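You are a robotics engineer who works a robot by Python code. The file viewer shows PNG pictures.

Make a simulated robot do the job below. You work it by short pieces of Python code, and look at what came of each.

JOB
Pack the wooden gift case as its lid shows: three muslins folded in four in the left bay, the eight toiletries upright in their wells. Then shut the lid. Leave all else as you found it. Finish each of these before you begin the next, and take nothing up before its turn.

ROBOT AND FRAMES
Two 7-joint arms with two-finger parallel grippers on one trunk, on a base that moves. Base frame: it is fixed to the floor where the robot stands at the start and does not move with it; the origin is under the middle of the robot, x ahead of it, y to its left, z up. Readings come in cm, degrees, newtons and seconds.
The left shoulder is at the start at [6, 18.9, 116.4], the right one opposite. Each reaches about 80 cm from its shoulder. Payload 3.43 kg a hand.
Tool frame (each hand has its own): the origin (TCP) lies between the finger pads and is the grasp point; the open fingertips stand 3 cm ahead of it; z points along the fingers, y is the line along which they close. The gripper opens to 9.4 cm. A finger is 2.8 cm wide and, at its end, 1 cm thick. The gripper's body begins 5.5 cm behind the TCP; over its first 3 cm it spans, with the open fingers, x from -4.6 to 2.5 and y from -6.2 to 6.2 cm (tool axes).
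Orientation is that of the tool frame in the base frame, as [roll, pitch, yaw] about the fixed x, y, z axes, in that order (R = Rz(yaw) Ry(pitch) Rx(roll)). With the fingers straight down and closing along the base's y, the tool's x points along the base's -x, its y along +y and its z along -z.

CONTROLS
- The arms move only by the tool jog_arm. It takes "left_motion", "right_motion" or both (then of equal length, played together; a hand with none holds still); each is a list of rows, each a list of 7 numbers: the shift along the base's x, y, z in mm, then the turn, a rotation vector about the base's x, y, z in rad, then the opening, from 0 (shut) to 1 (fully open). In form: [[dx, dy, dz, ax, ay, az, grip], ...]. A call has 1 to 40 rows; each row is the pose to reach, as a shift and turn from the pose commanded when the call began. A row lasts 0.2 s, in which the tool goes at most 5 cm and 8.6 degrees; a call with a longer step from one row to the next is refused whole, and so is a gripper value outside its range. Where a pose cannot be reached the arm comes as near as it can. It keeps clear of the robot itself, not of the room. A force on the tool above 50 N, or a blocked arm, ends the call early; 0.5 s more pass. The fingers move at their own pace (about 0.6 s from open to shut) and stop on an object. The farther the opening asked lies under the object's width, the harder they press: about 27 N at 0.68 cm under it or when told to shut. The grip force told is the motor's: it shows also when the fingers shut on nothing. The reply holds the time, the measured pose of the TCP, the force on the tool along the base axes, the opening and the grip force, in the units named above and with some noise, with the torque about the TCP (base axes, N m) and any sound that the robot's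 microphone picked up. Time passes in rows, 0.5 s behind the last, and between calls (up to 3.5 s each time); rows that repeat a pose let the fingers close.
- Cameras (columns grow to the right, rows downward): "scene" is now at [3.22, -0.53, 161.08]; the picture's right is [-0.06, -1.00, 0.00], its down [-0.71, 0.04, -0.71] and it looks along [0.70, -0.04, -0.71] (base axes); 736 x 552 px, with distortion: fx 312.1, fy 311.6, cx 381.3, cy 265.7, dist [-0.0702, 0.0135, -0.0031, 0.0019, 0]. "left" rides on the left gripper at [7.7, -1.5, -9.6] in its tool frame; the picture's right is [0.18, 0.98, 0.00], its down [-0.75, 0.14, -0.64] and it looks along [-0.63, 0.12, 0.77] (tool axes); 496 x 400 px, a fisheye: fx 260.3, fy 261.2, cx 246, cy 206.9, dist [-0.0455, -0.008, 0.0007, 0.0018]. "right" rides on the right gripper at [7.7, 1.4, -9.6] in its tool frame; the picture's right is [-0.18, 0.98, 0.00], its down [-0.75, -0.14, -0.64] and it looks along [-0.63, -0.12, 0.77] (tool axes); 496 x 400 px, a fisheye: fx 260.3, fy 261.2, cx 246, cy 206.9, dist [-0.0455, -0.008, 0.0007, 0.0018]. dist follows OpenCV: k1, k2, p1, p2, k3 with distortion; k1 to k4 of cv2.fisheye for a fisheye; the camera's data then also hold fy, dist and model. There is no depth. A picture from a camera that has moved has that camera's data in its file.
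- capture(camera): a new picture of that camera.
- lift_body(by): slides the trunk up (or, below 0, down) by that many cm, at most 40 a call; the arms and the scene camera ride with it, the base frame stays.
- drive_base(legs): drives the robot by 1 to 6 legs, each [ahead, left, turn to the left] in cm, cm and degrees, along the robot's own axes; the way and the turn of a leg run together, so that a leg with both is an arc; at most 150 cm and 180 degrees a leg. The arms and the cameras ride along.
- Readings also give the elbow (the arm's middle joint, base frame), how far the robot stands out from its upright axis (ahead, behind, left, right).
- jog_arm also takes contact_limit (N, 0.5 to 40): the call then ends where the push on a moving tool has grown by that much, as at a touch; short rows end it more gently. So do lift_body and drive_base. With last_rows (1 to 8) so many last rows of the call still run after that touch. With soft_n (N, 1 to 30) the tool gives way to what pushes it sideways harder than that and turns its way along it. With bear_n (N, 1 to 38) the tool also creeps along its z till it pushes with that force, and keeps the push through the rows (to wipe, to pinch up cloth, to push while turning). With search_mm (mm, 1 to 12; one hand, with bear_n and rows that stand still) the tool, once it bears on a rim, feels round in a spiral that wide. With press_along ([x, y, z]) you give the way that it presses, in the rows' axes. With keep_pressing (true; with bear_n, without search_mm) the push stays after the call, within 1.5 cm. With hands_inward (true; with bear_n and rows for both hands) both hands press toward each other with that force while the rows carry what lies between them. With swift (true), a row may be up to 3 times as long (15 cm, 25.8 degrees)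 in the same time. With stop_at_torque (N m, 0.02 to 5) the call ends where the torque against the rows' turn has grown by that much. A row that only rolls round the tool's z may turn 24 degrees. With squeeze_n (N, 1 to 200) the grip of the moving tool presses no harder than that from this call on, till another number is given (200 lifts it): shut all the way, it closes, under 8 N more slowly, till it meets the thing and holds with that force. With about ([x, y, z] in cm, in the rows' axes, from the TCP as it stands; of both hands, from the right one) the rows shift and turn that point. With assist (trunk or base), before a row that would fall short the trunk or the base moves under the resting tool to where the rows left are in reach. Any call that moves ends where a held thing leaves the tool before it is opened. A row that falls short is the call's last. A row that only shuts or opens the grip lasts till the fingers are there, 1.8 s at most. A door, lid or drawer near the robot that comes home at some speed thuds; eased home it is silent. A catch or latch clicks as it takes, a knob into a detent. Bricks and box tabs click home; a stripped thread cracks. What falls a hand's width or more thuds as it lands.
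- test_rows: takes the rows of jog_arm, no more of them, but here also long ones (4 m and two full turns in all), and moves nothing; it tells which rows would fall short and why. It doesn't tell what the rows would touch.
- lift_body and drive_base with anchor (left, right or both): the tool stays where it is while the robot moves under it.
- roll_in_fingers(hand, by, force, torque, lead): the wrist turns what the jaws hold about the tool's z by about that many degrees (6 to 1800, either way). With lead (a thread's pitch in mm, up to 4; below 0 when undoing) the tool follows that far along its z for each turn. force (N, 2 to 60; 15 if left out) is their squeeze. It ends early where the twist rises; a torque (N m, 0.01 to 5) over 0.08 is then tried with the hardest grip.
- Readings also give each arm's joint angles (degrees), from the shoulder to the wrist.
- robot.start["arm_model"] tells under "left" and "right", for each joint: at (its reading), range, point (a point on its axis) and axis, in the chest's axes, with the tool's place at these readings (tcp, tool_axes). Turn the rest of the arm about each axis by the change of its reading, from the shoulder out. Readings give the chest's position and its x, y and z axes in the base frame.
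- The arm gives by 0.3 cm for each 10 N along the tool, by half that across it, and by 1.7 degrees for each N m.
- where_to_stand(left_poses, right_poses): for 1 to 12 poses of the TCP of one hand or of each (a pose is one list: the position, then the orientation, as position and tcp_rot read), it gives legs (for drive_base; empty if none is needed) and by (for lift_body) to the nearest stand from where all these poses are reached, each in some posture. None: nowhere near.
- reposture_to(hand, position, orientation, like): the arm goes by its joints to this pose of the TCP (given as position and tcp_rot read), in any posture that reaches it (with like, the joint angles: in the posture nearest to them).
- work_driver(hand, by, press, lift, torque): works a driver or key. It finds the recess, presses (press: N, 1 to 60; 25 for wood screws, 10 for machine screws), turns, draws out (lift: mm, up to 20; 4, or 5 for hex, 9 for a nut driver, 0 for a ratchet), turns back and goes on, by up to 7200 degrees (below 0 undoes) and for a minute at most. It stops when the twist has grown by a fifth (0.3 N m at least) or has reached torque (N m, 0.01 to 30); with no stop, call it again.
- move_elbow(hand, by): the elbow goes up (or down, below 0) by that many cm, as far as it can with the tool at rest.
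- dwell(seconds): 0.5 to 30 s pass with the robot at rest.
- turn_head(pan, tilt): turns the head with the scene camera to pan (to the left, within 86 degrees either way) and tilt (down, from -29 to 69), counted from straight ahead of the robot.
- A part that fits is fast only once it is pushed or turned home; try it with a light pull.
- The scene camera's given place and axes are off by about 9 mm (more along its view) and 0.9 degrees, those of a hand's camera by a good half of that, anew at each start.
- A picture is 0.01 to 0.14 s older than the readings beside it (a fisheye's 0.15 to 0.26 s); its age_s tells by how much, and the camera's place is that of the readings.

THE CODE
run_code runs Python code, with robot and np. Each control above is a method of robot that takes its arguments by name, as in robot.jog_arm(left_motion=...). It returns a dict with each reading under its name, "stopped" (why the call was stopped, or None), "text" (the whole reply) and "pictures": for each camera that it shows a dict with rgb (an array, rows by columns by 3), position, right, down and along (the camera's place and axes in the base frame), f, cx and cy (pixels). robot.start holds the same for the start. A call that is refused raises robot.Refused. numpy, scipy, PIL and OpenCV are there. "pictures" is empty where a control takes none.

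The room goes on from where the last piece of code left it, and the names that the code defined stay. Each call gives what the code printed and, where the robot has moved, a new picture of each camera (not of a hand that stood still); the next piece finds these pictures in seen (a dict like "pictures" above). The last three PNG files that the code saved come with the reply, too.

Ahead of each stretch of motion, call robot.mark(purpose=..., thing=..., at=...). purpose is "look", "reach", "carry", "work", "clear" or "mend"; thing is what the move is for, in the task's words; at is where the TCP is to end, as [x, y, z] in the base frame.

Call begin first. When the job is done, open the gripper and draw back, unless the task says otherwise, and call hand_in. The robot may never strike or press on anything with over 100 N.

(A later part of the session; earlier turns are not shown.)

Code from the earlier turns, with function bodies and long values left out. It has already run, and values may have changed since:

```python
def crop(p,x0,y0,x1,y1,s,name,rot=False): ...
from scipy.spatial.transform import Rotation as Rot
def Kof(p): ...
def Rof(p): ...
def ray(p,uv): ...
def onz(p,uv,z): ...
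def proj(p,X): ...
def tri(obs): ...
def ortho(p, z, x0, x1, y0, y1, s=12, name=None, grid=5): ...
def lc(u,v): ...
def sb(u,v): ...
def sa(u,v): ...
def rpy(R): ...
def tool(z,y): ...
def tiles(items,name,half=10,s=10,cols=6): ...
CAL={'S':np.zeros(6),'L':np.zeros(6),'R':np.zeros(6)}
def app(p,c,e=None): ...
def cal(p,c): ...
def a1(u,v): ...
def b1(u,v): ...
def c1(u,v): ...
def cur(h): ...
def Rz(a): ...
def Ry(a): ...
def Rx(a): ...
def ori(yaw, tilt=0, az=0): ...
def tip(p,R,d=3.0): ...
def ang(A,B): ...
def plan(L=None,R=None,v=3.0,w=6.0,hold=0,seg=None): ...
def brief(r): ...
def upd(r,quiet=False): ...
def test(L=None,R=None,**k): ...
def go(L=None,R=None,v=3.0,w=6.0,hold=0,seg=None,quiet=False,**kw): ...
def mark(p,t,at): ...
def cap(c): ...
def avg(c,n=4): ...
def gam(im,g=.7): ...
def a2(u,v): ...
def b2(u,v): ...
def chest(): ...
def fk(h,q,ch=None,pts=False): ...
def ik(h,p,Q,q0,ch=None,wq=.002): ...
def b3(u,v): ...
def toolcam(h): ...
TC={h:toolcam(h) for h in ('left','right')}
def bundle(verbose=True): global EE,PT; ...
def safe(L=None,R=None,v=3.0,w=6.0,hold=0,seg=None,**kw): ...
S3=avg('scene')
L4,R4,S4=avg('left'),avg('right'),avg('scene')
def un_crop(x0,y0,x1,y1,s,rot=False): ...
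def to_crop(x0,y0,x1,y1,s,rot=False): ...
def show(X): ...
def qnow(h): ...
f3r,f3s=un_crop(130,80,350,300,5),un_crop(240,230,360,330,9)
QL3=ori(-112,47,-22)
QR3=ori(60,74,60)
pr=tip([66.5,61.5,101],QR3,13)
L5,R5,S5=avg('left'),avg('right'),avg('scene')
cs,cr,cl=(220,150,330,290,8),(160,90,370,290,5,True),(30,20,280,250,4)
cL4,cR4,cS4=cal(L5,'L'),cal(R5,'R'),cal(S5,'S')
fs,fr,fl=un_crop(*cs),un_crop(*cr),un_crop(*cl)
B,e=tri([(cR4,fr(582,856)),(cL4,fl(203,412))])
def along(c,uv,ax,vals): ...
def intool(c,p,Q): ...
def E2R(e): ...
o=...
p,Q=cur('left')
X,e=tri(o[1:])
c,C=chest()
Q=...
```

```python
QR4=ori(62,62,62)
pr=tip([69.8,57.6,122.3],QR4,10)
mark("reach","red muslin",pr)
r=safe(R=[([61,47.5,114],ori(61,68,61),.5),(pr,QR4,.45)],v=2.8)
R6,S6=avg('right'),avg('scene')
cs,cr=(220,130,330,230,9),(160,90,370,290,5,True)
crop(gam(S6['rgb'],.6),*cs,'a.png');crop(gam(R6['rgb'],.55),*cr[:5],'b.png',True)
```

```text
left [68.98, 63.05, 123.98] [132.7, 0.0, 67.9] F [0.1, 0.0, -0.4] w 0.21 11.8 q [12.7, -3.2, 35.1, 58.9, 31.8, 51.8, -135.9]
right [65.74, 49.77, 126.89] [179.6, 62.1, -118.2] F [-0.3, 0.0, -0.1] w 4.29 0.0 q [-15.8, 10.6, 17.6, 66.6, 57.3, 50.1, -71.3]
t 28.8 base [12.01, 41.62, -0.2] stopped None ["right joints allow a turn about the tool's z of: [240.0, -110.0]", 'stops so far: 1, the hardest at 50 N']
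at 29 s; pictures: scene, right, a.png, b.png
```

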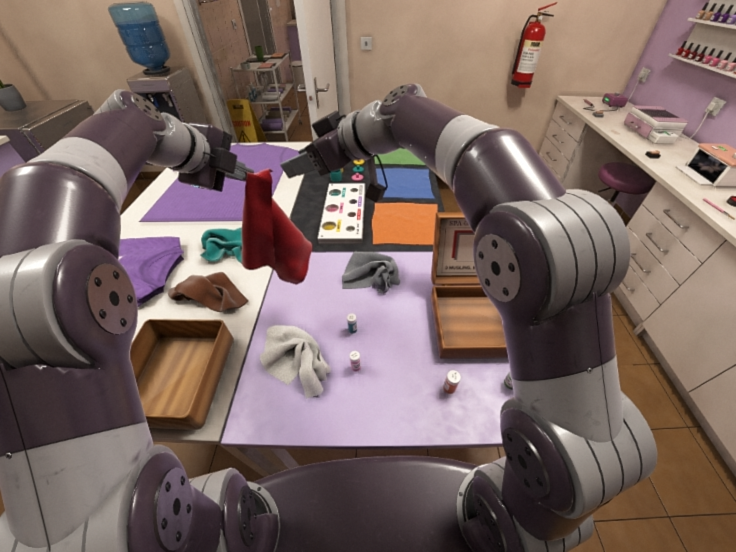

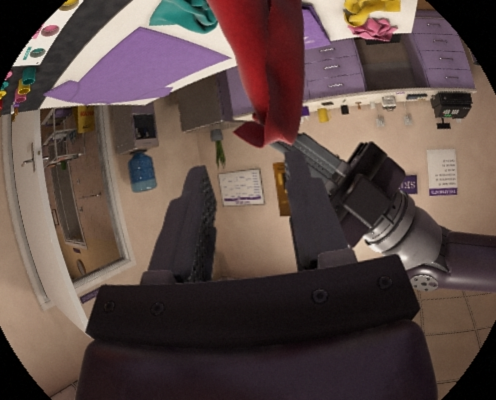

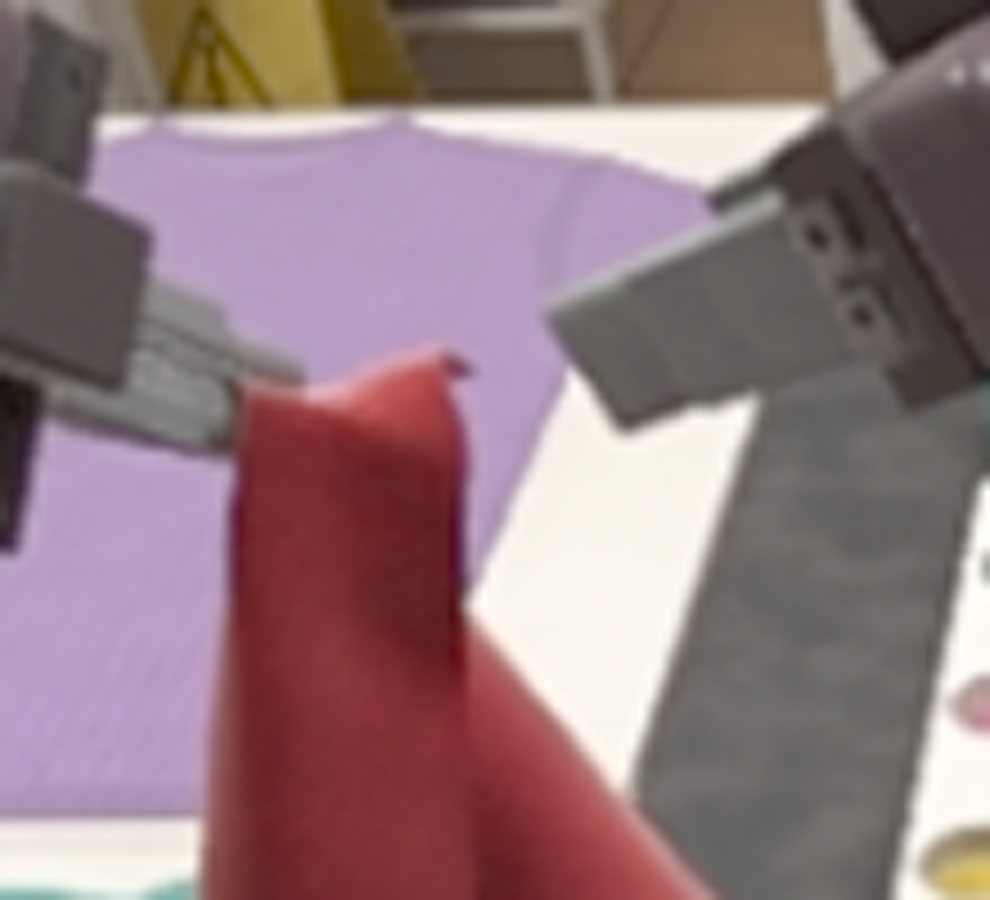

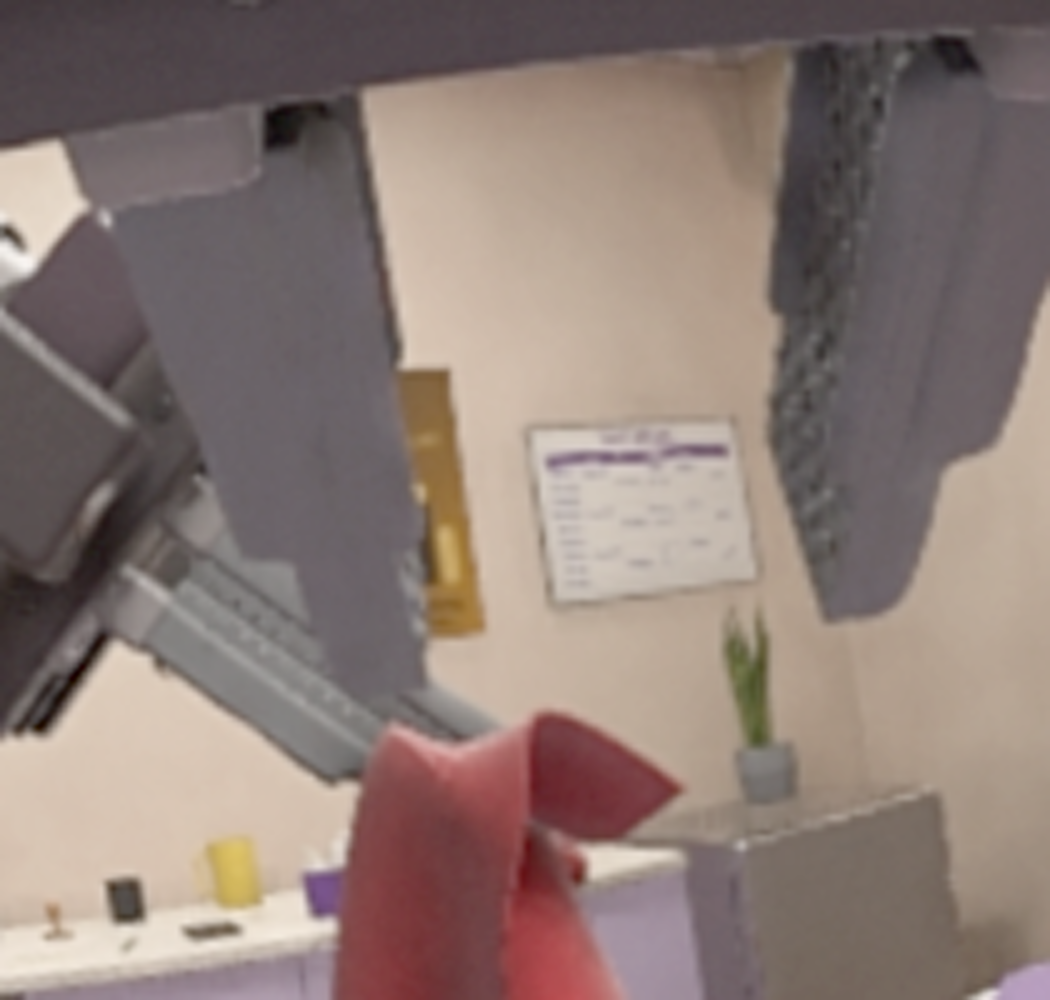

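```python
cR4,cS4=cal(R6,'R'),cal(S6,'S')
fs,fr=un_crop(*cs),un_crop(*cr);ts,tr=to_crop(*cs),to_crop(*cr)
p,Q=cur('right')
for nm,a,b in (('tip',(472,372),(686,790)),('curl',(440,350),(543,710)),('grip',(248,390),(392,724))):
    X,e=tri([(cS4,fs(*a)),(cR4,fr(*b))]);print(nm,e,'tool',(Q.T@(X-p)).round(1));show(X)
print('edge');along(cR4,fr(522,850),1,(56,57,58,59))
print('other edge');along(cR4,fr(620,840),1,(57,58,59,60,61))
pl,Ql=cur('left');print('left tip in right tool',Q.T@(pl+3*Ql[:,2]-p))
```

```text
tip [array([-0.1,  0.7]), array([-0.6,  1.4])] tool [-0.1 -1.2 10.1]
[ 71.   57.1 122.2] S [471. 378.] R [689. 783.] L [895. 799.]
curl [array([-0.1,  0.9]), array([-1.,  2.])] tool [-1.   0.9  8.2]
[ 68.6  57.  124. ] S [439. 359.] R [548. 700.] L [874. 957.]
grip [array([-0. ,  0.3]), array([-0.3,  0.6])] tool [-2.3  3.5 10.6]
[ 67.5  60.6 124. ] S [248. 393.] R [393. 721.] L [801. 905.]
edge
[ 67.2  56.  121.9] S [498. 480.] R [522. 850.] L [744. 960.]
[ 67.7  57.  121.8] S [455. 475.] R [522. 850.] L [749. 912.]
[ 68.2  58.  121.7] S [413. 471.] R [522. 850.] L [755. 861.]
[ 68.8  59.  121.5] S [371. 466.] R [522. 850.] L [761. 805.]
other edge
[ 69.4  57.  121.6] S [471. 441.] R [620. 840.] L [810. 840.]
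[ 70.1  58.  121.4] S [431. 435.] R [620. 840.] L [822. 783.]
[ 70.7  59.  121.3] S [392. 429.] R [620. 840.] L [834. 723.]
[ 71.3  60.  121.1] S [353. 423.] R [620. 840.] L [848. 658.]
[ 71.9  61.  121. ] S [315. 418.] R [620. 840.] L [862. 591.]
left tip in right tool [-1.93281384  1.12850695 14.22538595]
at 29 s; pictures: none, as the robot has not moved
```

```python
p,Q=cur('right')
T=lambda x,y,z:p+Q@np.array([x,y,z-3.])
mark("reach","red muslin",T(-1.9,2,10.3))
r=safe(R=[(T(1.7,2,7),Q,.38),(T(1.6,2,10.3),Q),(T(-1.9,2,10.4),Q)],v=[2,1.2,1.2])
R6,S6=avg('right',2),avg('scene',2)
crop(gam(S6['rgb'],.6),*cs,'a.png');crop(gam(R6['rgb'],.55),*cr[:5],'b.png',True)
```

```text
left [69.01, 63.06, 123.95] [132.7, 0.0, 67.9] F [0.1, -0.2, -0.2] w 0.21 12.2 q [12.7, -3.2, 35.1, 58.9, 31.8, 51.8, -135.9]
right [67.43, 57.33, 125.15] [-179.7, 62.1, -117.6] F [-0.4, 0.1, -0.1] w 3.57 0.0 q [-24.6, 20.6, 14.5, 59.0, 52.5, 43.1, -63.8]
t 31.3 base [12.01, 41.62, -0.2] stopped None ["right joints allow a turn about the tool's z of: [230.0, -110.0]", 'stops so far: 1, the hardest at 50 N']
at 31 s; pictures: scene, right, a.png, b.png
```

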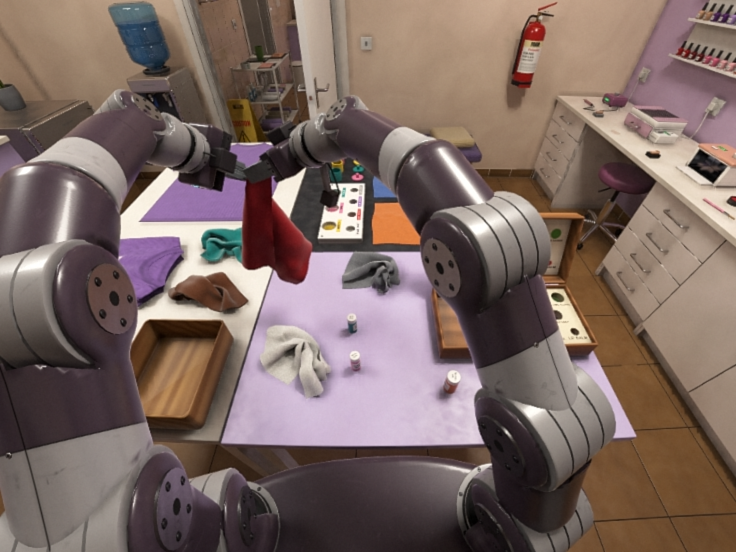

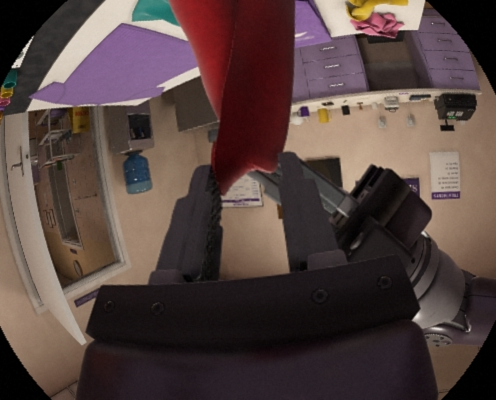

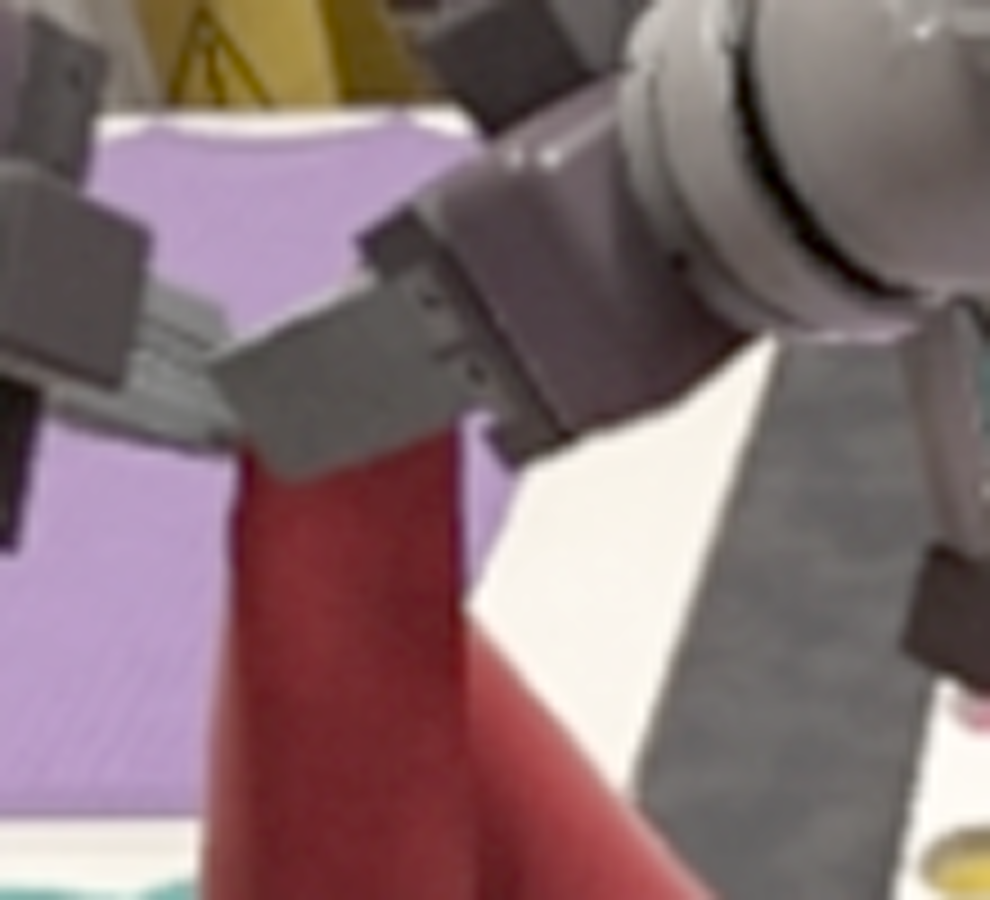

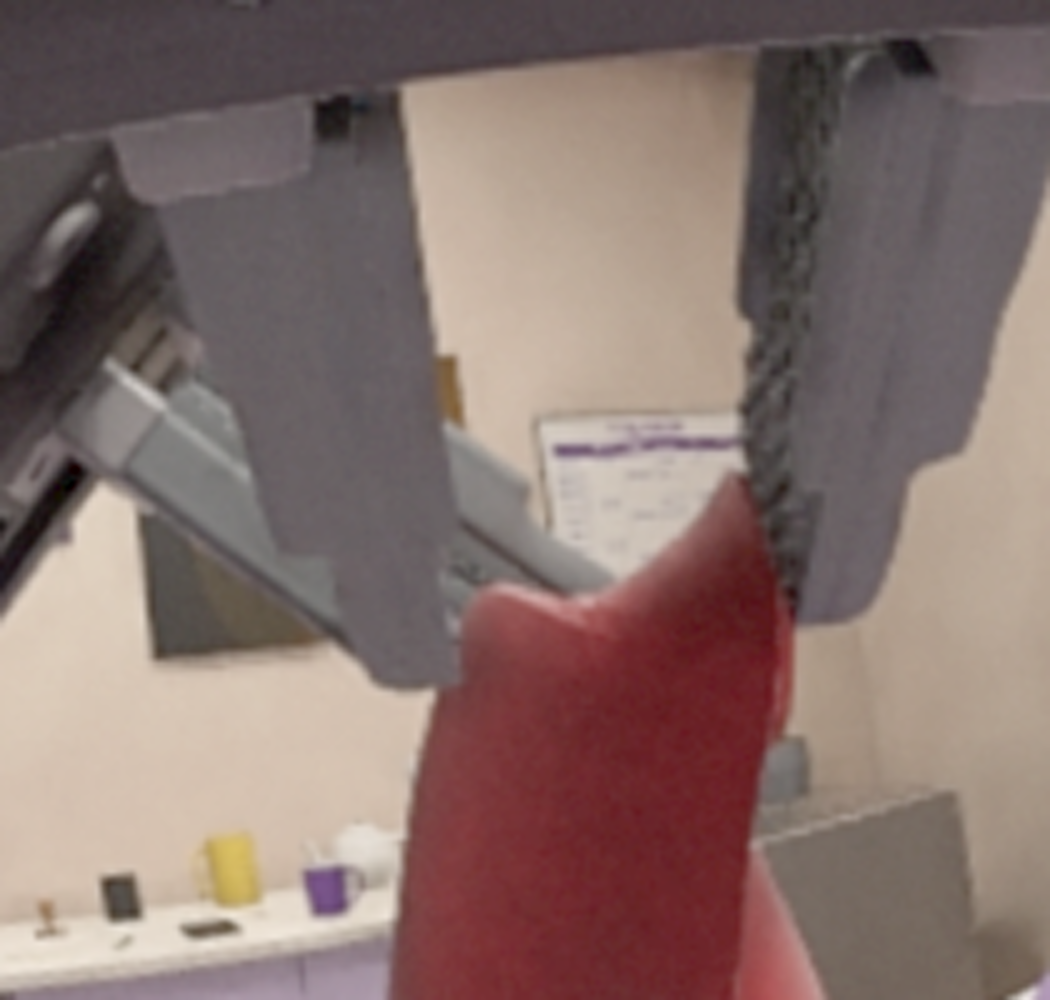

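```python
R6=avg('right',6);L6=avg('left',3)
crop(gam(R6['rgb'],.45),190,110,300,215,10,'a.png',True)
crop(gam(L6['rgb'],.5),150,90,350,290,5,'b.png')
tcR=app(TC['right'],CAL['R'])
for uv in ((740,475),(795,620),(783,732),(490,590),(600,610)):
    d=ray(tcR,fr(*uv))[0]
    print(uv,[(tcR['position']+d*(z-tcR['position'][2])/d[2]).round(1).tolist() for z in (0,1,2,3,4)])
```

```text
(740, 475) [[1.2, -1.0, 0.0], [0.5, -1.2, 1.0], [-0.2, -1.5, 2.0], [-0.9, -1.8, 3.0], [-1.6, -2.0, 4.0]]
(795, 620) [[2.8, -1.1, 0.0], [2.3, -1.3, 1.0], [1.7, -1.6, 2.0], [1.2, -1.9, 3.0], [0.6, -2.1, 4.0]]
(783, 732) [[3.8, -0.7, 0.0], [3.4, -0.9, 1.0], [2.9, -1.2, 2.0], [2.5, -1.4, 3.0], [2.1, -1.6, 4.0]]
(490, 590) [[2.1, 1.4, 0.0], [1.4, 1.4, 1.0], [0.8, 1.4, 2.0], [0.2, 1.4, 3.0], [-0.5, 1.4, 4.0]]
(600, 610) [[2.4, 0.5, 0.0], [1.8, 0.4, 1.0], [1.2, 0.3, 2.0], [0.6, 0.2, 3.0], [0.0, 0.1, 4.0]]
at 32 s; pictures: a.png, b.png
```

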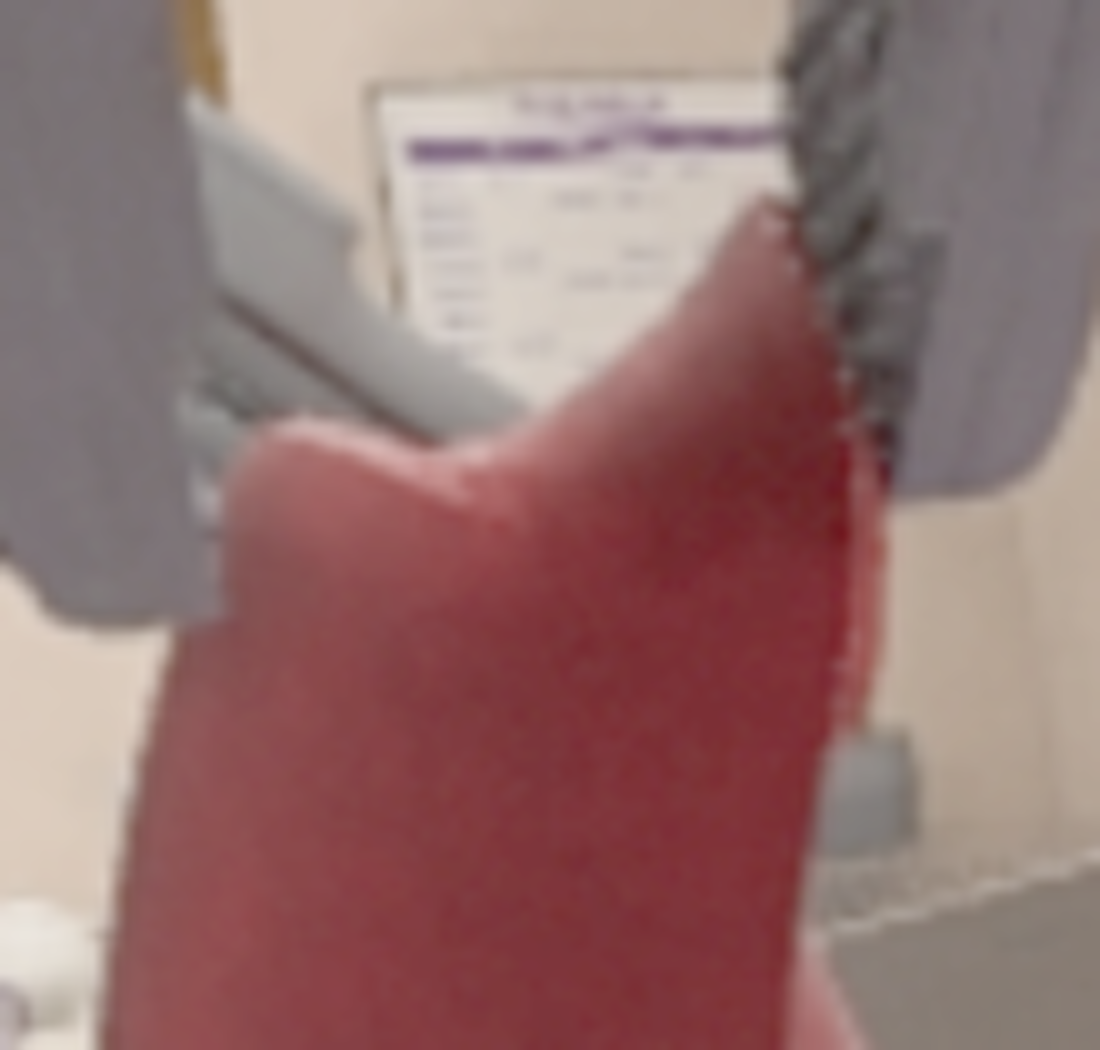

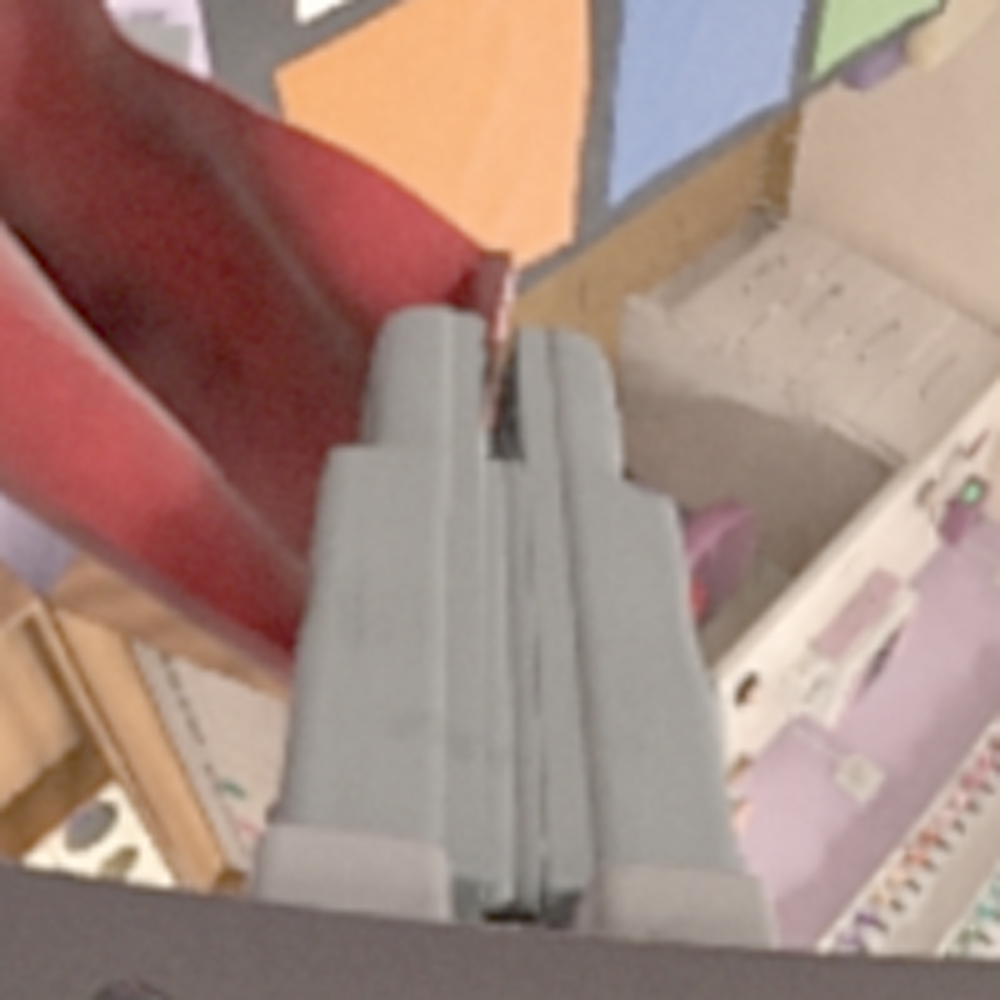

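```python
p,Q=cur('right')
T=lambda x,y,z:p+Q@np.array([x,y,z-3.])
mark("mend","red muslin",T(2,0,3))
r=safe(R=[(T(0.8,0,-.6),Q,.38),(T(4.6,0,-.4),Q),(T(4.8,-.1,2.9),Q),(T(2.2,-.1,3.1),Q)],v=[1.8,1.8,1.2,1.2])
R6=avg('right',3)
crop(gam(R6['rgb'],.45),170,90,320,250,7,'a.png',True)
```

```text
left [69.0, 63.06, 123.95] [132.7, 0.0, 67.9] F [0.1, -0.1, -0.3] w 0.21 11.7 q [12.7, -3.2, 35.1, 58.9, 31.8, 51.8, -135.9]
right [67.03, 56.42, 123.18] [-179.7, 62.2, -117.7] F [0.0, 0.5, -0.2] w 3.57 0.2 q [-23.7, 17.4, 18.3, 62.9, 57.1, 41.2, -70.0]
t 34.2 base [12.01, 41.62, -0.2] stopped None ["right joints allow a turn about the tool's z of: [240.0, -110.0]", 'stops so far: 1, the hardest at 50 N']
at 34 s; pictures: scene, right, a.png
```

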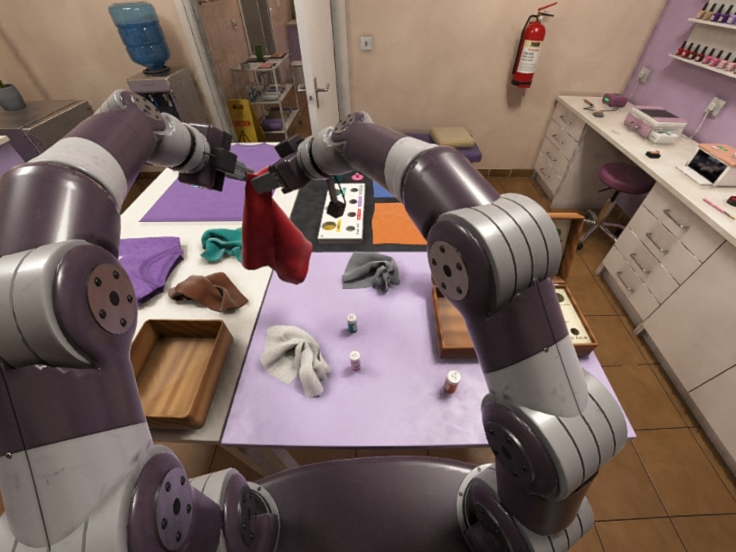

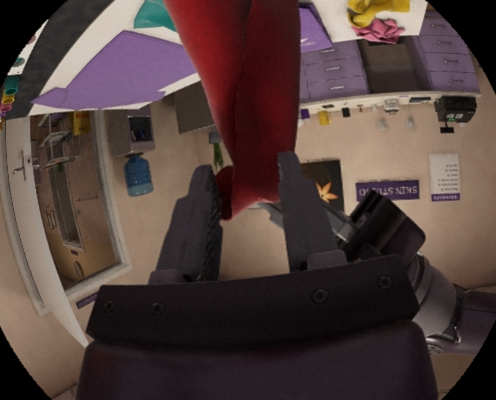

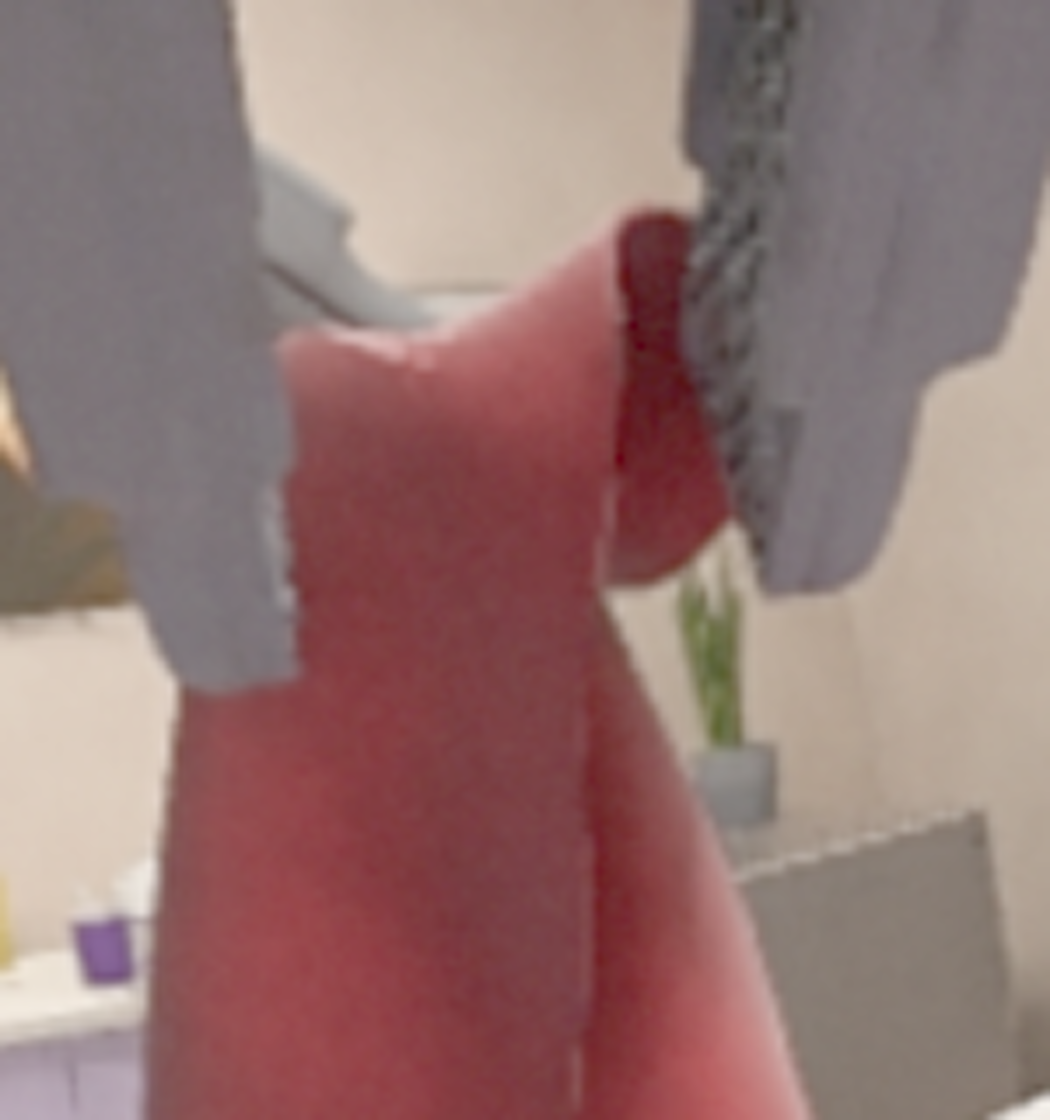

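```python
p,Q=cur('right')
mark("reach","red muslin",p)
r=safe(R=[(p+Q@np.array([-.3,-.3,.2]),Q,0.)],seg=[2],hold=2)
R6=avg('right',2)
crop(gam(R6['rgb'],.45),170,90,320,250,7,'a.png',True)
```

```text
left [69.0, 63.05, 123.95] [132.7, 0.0, 67.9] F [0.2, 0.0, 0.1] w 0.21 11.8 q [12.7, -3.2, 35.1, 58.9, 31.8, 51.8, -135.9]
right [67.49, 56.53, 123.31] [179.8, 62.4, -117.9] F [-0.4, -0.3, -0.6] w 0.18 17.2 q [-23.5, 18.7, 17.7, 61.5, 57.0, 41.9, -69.5]
t 35.5 base [12.01, 41.62, -0.2] stopped None ["right joints allow a turn about the tool's z of: [240.0, -110.0]", 'stops so far: 1, the hardest at 50 N']
at 36 s; pictures: scene, right, a.png
```

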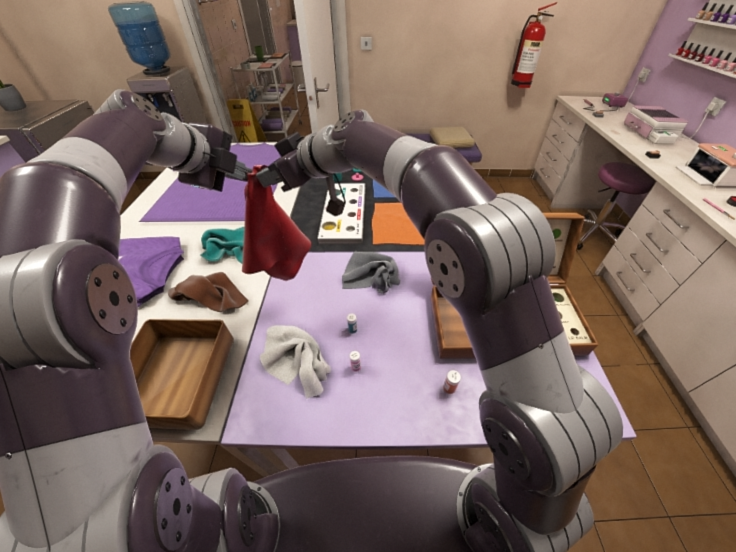

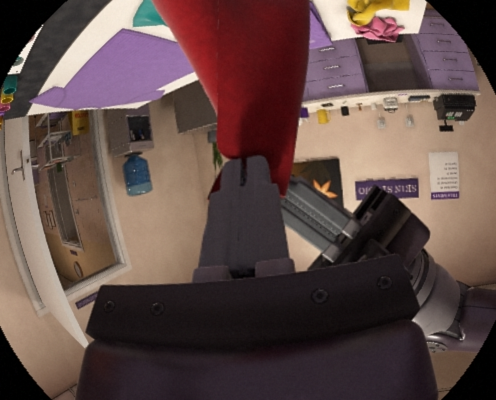

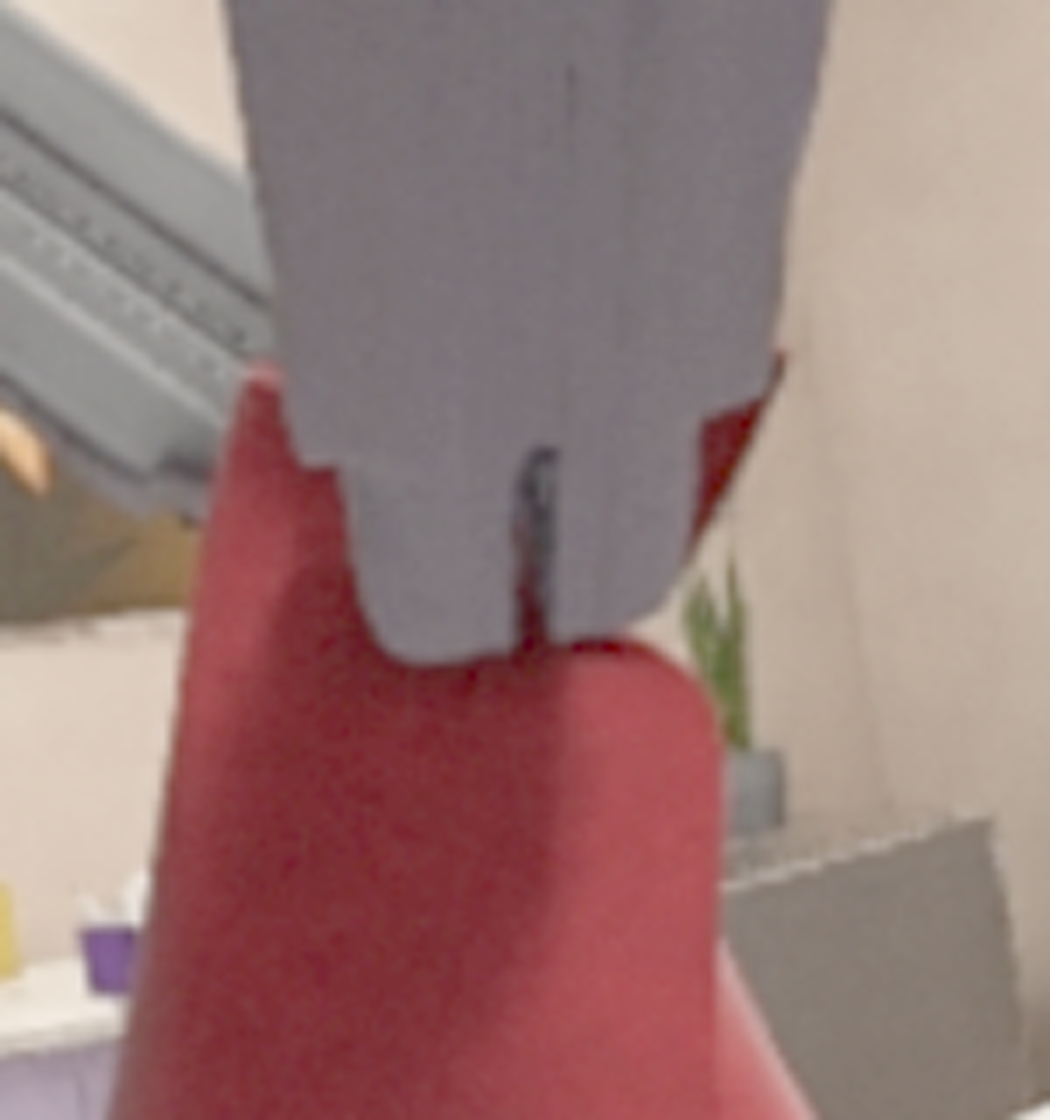

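```python
p,Q=cur('right')
mark("work","red muslin",p+[0,-2,0])
r=safe(R=[(p+[-.3,-2,.2],Q,0.)],seg=[2])
R6,S6=avg('right',2),avg('scene',3)
crop(gam(R6['rgb'],.45),170,90,320,250,7,'a.png',True);crop(gam(S6['rgb'],.6),*cs,'b.png')
```

```text
left [69.03, 62.92, 124.15] [132.4, 0.2, 67.9] F [1.8, -4.7, 3.2] w 0.24 12.0 q [12.6, -3.2, 35.0, 58.8, 32.1, 51.8, -135.8]
right [67.1, 54.72, 123.34] [179.8, 61.8, -117.9] F [-2.0, 4.5, -4.0] w 0.18 17.1 q [-21.6, 16.2, 18.7, 63.6, 57.6, 43.4, -71.2]
t 36.6 base [12.01, 41.62, -0.2] stopped None ["right joints allow a turn about the tool's z of: [240.0, -110.0]", 'stops so far: 1, the hardest at 50 N']
at 37 s; pictures: scene, right, a.png, b.png
```

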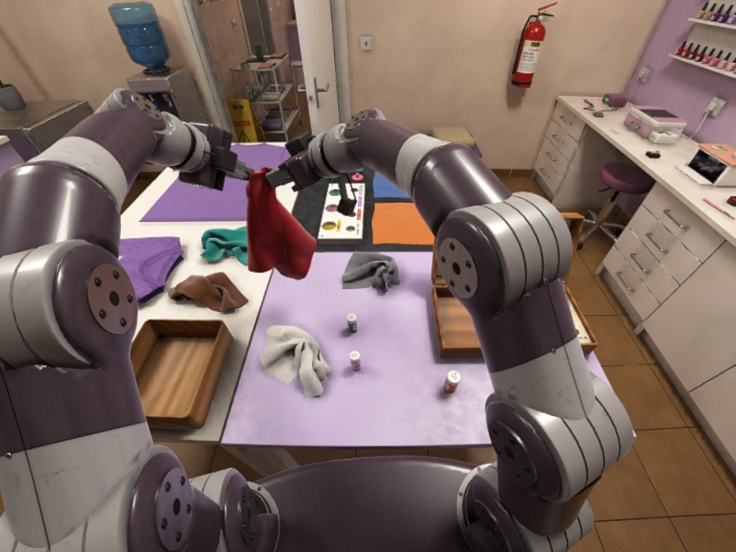

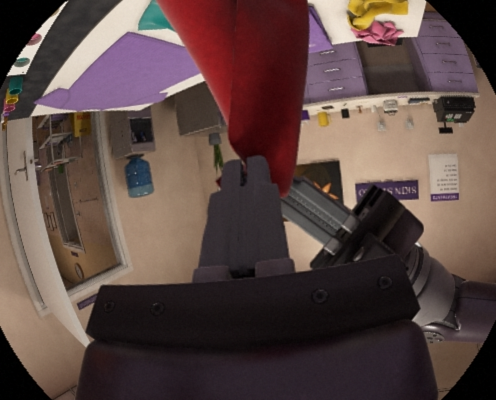

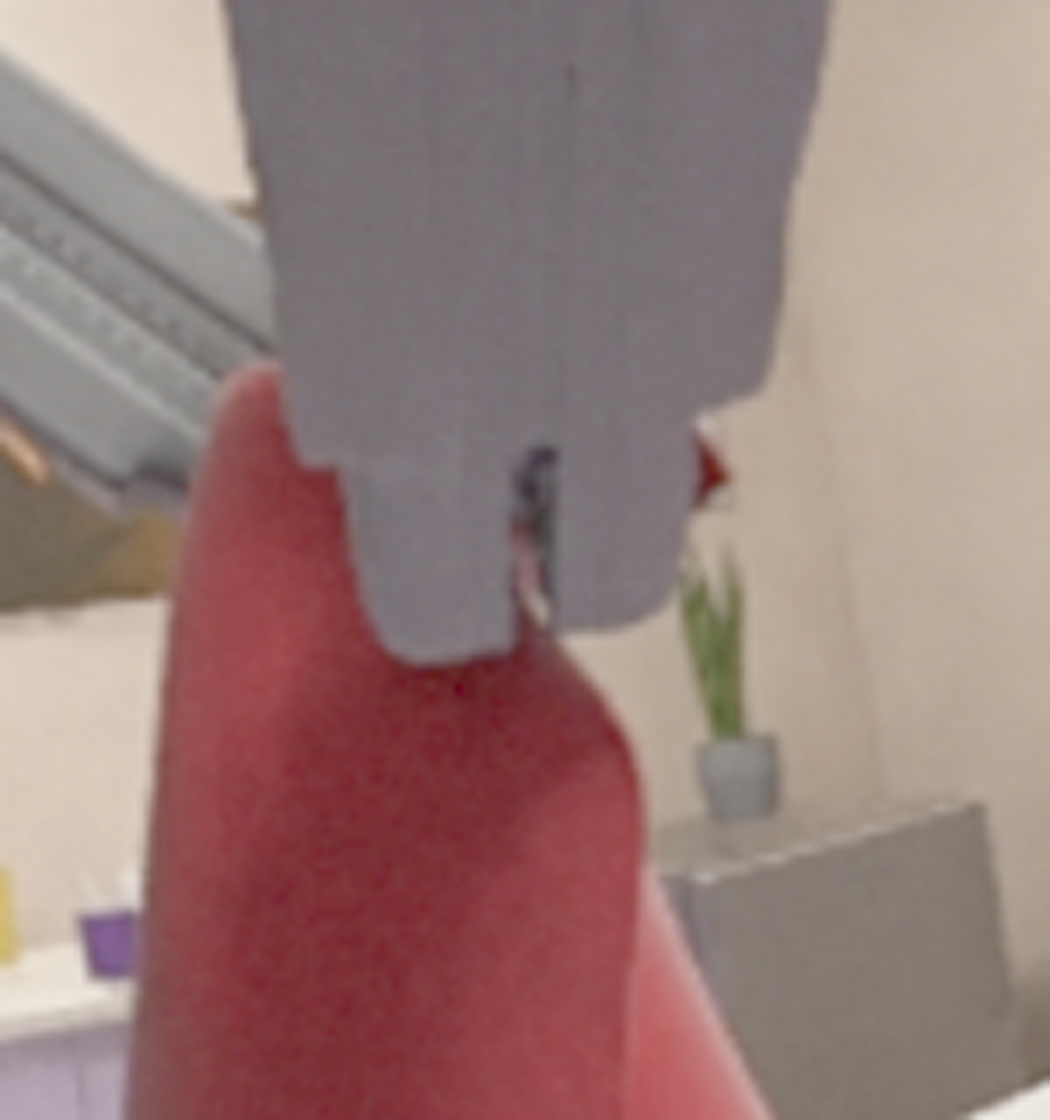

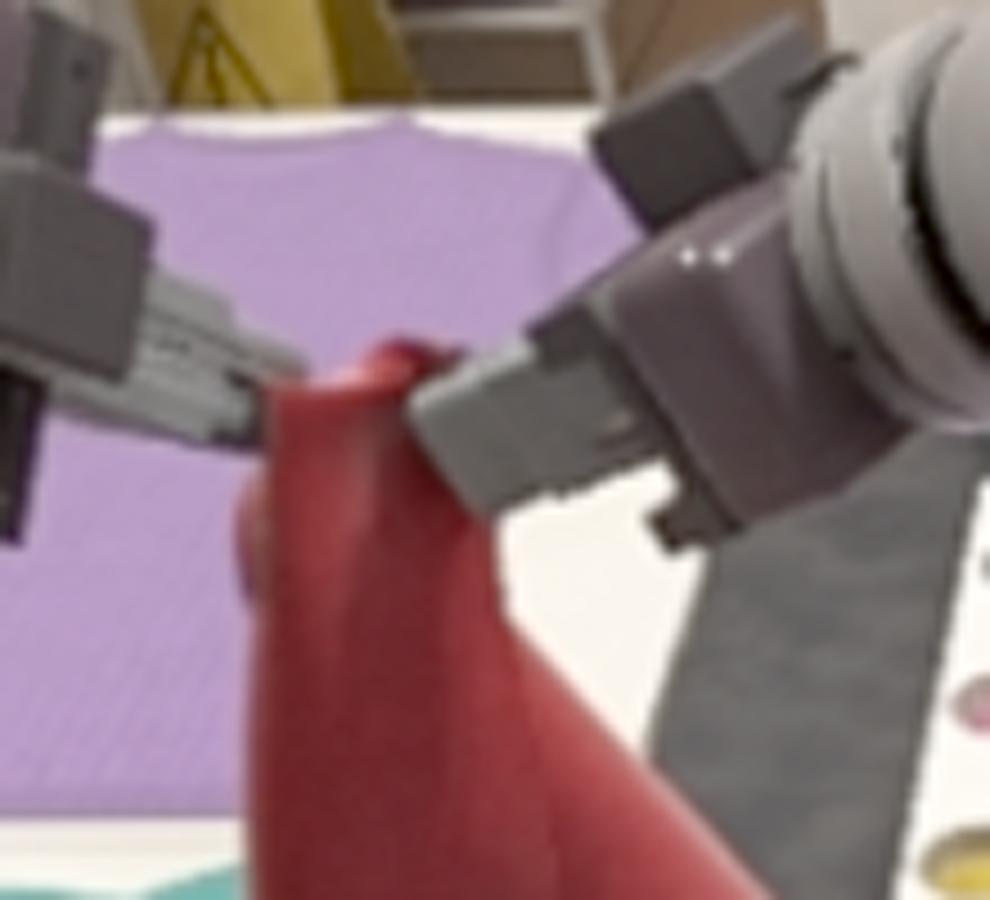

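```python
pl,Ql=cur('left');p,Q=cur('right')
QL4=ori(-55,68,-55)
print(ik('left',np.array([61,70,105.]),QL4,qnow('left')))
mark("reach","red muslin",[61,70,105])
r=safe(L=[(pl,Ql,.4),(pl-Ql[:,2]*5+[0,2,0],Ql,.5),([62,71,116],ori(-80,58,-40),.55),([60,70,105],QL4,.55)],R=[(p,Q),(p,Q),(p+[0,-2,.5],Q),(p+[0,-3,1],Q)],seg=[2,2,5,5])
L7,R7,S7=avg('left'),avg('right'),avg('scene')
cs,cr,cl=(225,145,335,295,8),(140,0,370,200,5,True),(130,20,380,290,4,True)
crop(gam(S7['rgb'],.6),*cs,'a.png');crop(gam(R7['rgb'],.55),*cr[:5],'b.png',True);crop(gam(L7['rgb'],.5),*cl[:5],'c.png',True)
```

```text
(array([  31.,   32.,  -12.,  123.,   81.,   55., -141.]), 8.07)
NOT RUN: left hand would fall short: row 5, 6, 7, 8, 9, 10, 11, 12, 13, 14, 15, 16 (row 5: joint 6 at its end (1 is at the shoulder); short by 0.6 cm and 0.0 degrees; another posture of the arm reaches the last pose; with assist the robot looks for a place from which the rows are in reach)
Traceback (most recent call last):
  File "code40", line 6, in <module>
    r=safe(L=[(pl,Ql,.4),(pl-Ql[:,2]*5+[0,2,0],Ql,.5),([62,71,116],ori(-80,58,-40),.55),([60,70,105],QL4,.55)],R=[(p,Q),(p,Q),(p+[0,-2,.5],Q),(p+[0,-3,1],Q)],seg=[2,2,5,5])
  File "code20", line 5, in safe
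    print('NOT RUN:',t);raise RuntimeError('reach')
                        ^^^^^^^^^^^^^^^^^^^^^^^^^^^
RuntimeError: reach
at 37 s; pictures: scene
```

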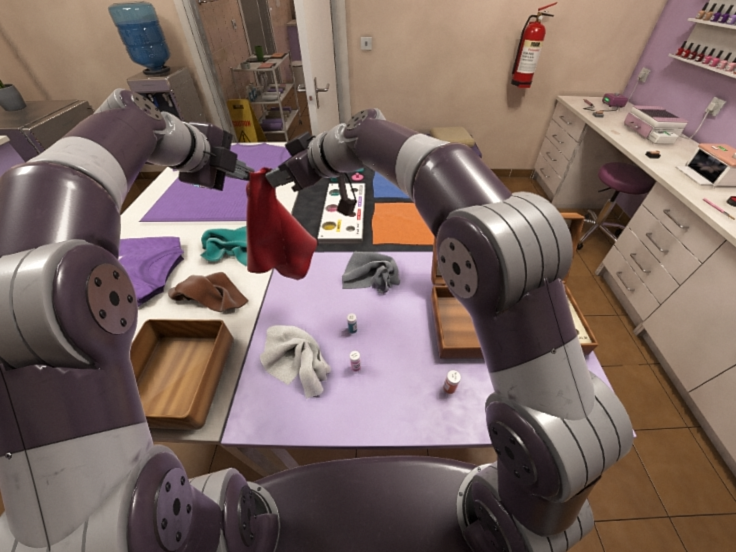

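```python
QR5=ori(45,58,45);QL4=ori(-28,70,-28)
print(ik('right',np.array([66,44,125.]),QR5,qnow('right')),ik('left',np.array([58,55,105.]),QL4,np.array([10,0,50,80,100,35,-110.])),ik('left',np.array([67,47,102.]),QL4,np.array([10,0,50,80,100,35,-110.])))
LW=[(pl,Ql,.4),(pl-Ql[:,2]*3+[0,1,-1],ori(-108,53,-18),.5),([61,61,114],ori(-65,62,-22),.55),([58,56,105],QL4,.55)]
RW=[(p,Q),(p+[0,-.5,0],Q),([66.5,48,124.5],ori(52,60,52)),([66,44,125],QR5)]
test(L=LW,R=RW,seg=[2,2,6,6])
```

```text
(array([-14.,   2.,  19.,  78.,  47.,  37., -59.]), 0.0) (array([   9.,  -18.,   52.,  117.,  131.,   48., -157.]), 0.0) (array([  -8.,  -14.,   76.,   77.,  145.,   33., -156.]), 0.0)
17 rows: every row is in reach
at 40 s; pictures: scene
```

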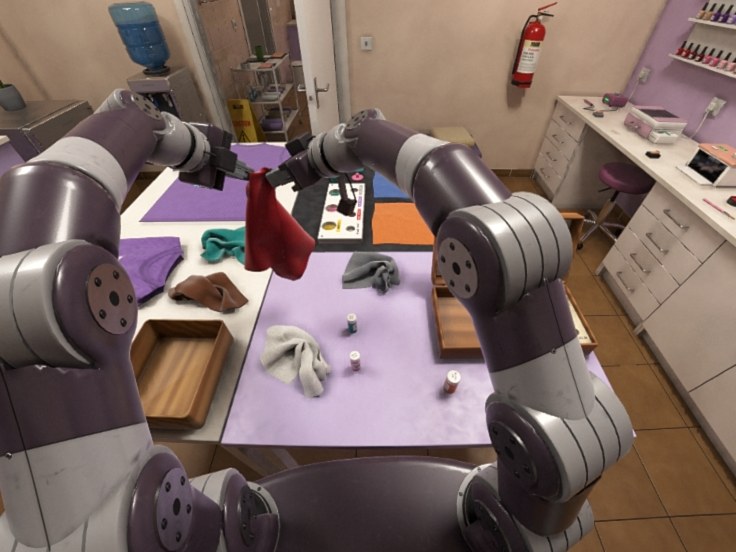

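```python
x=robot.capture(camera='right');print(x['text'])
R6,S6=avg('right',2),avg('scene',3)
cs=(220,130,330,230,9)
crop(gam(R6['rgb'],.45),170,90,320,250,7,'a.png',True);crop(gam(S6['rgb'],.6),*cs,'b.png')
```

```text
taken
at 41 s; pictures: a.png, b.png
```

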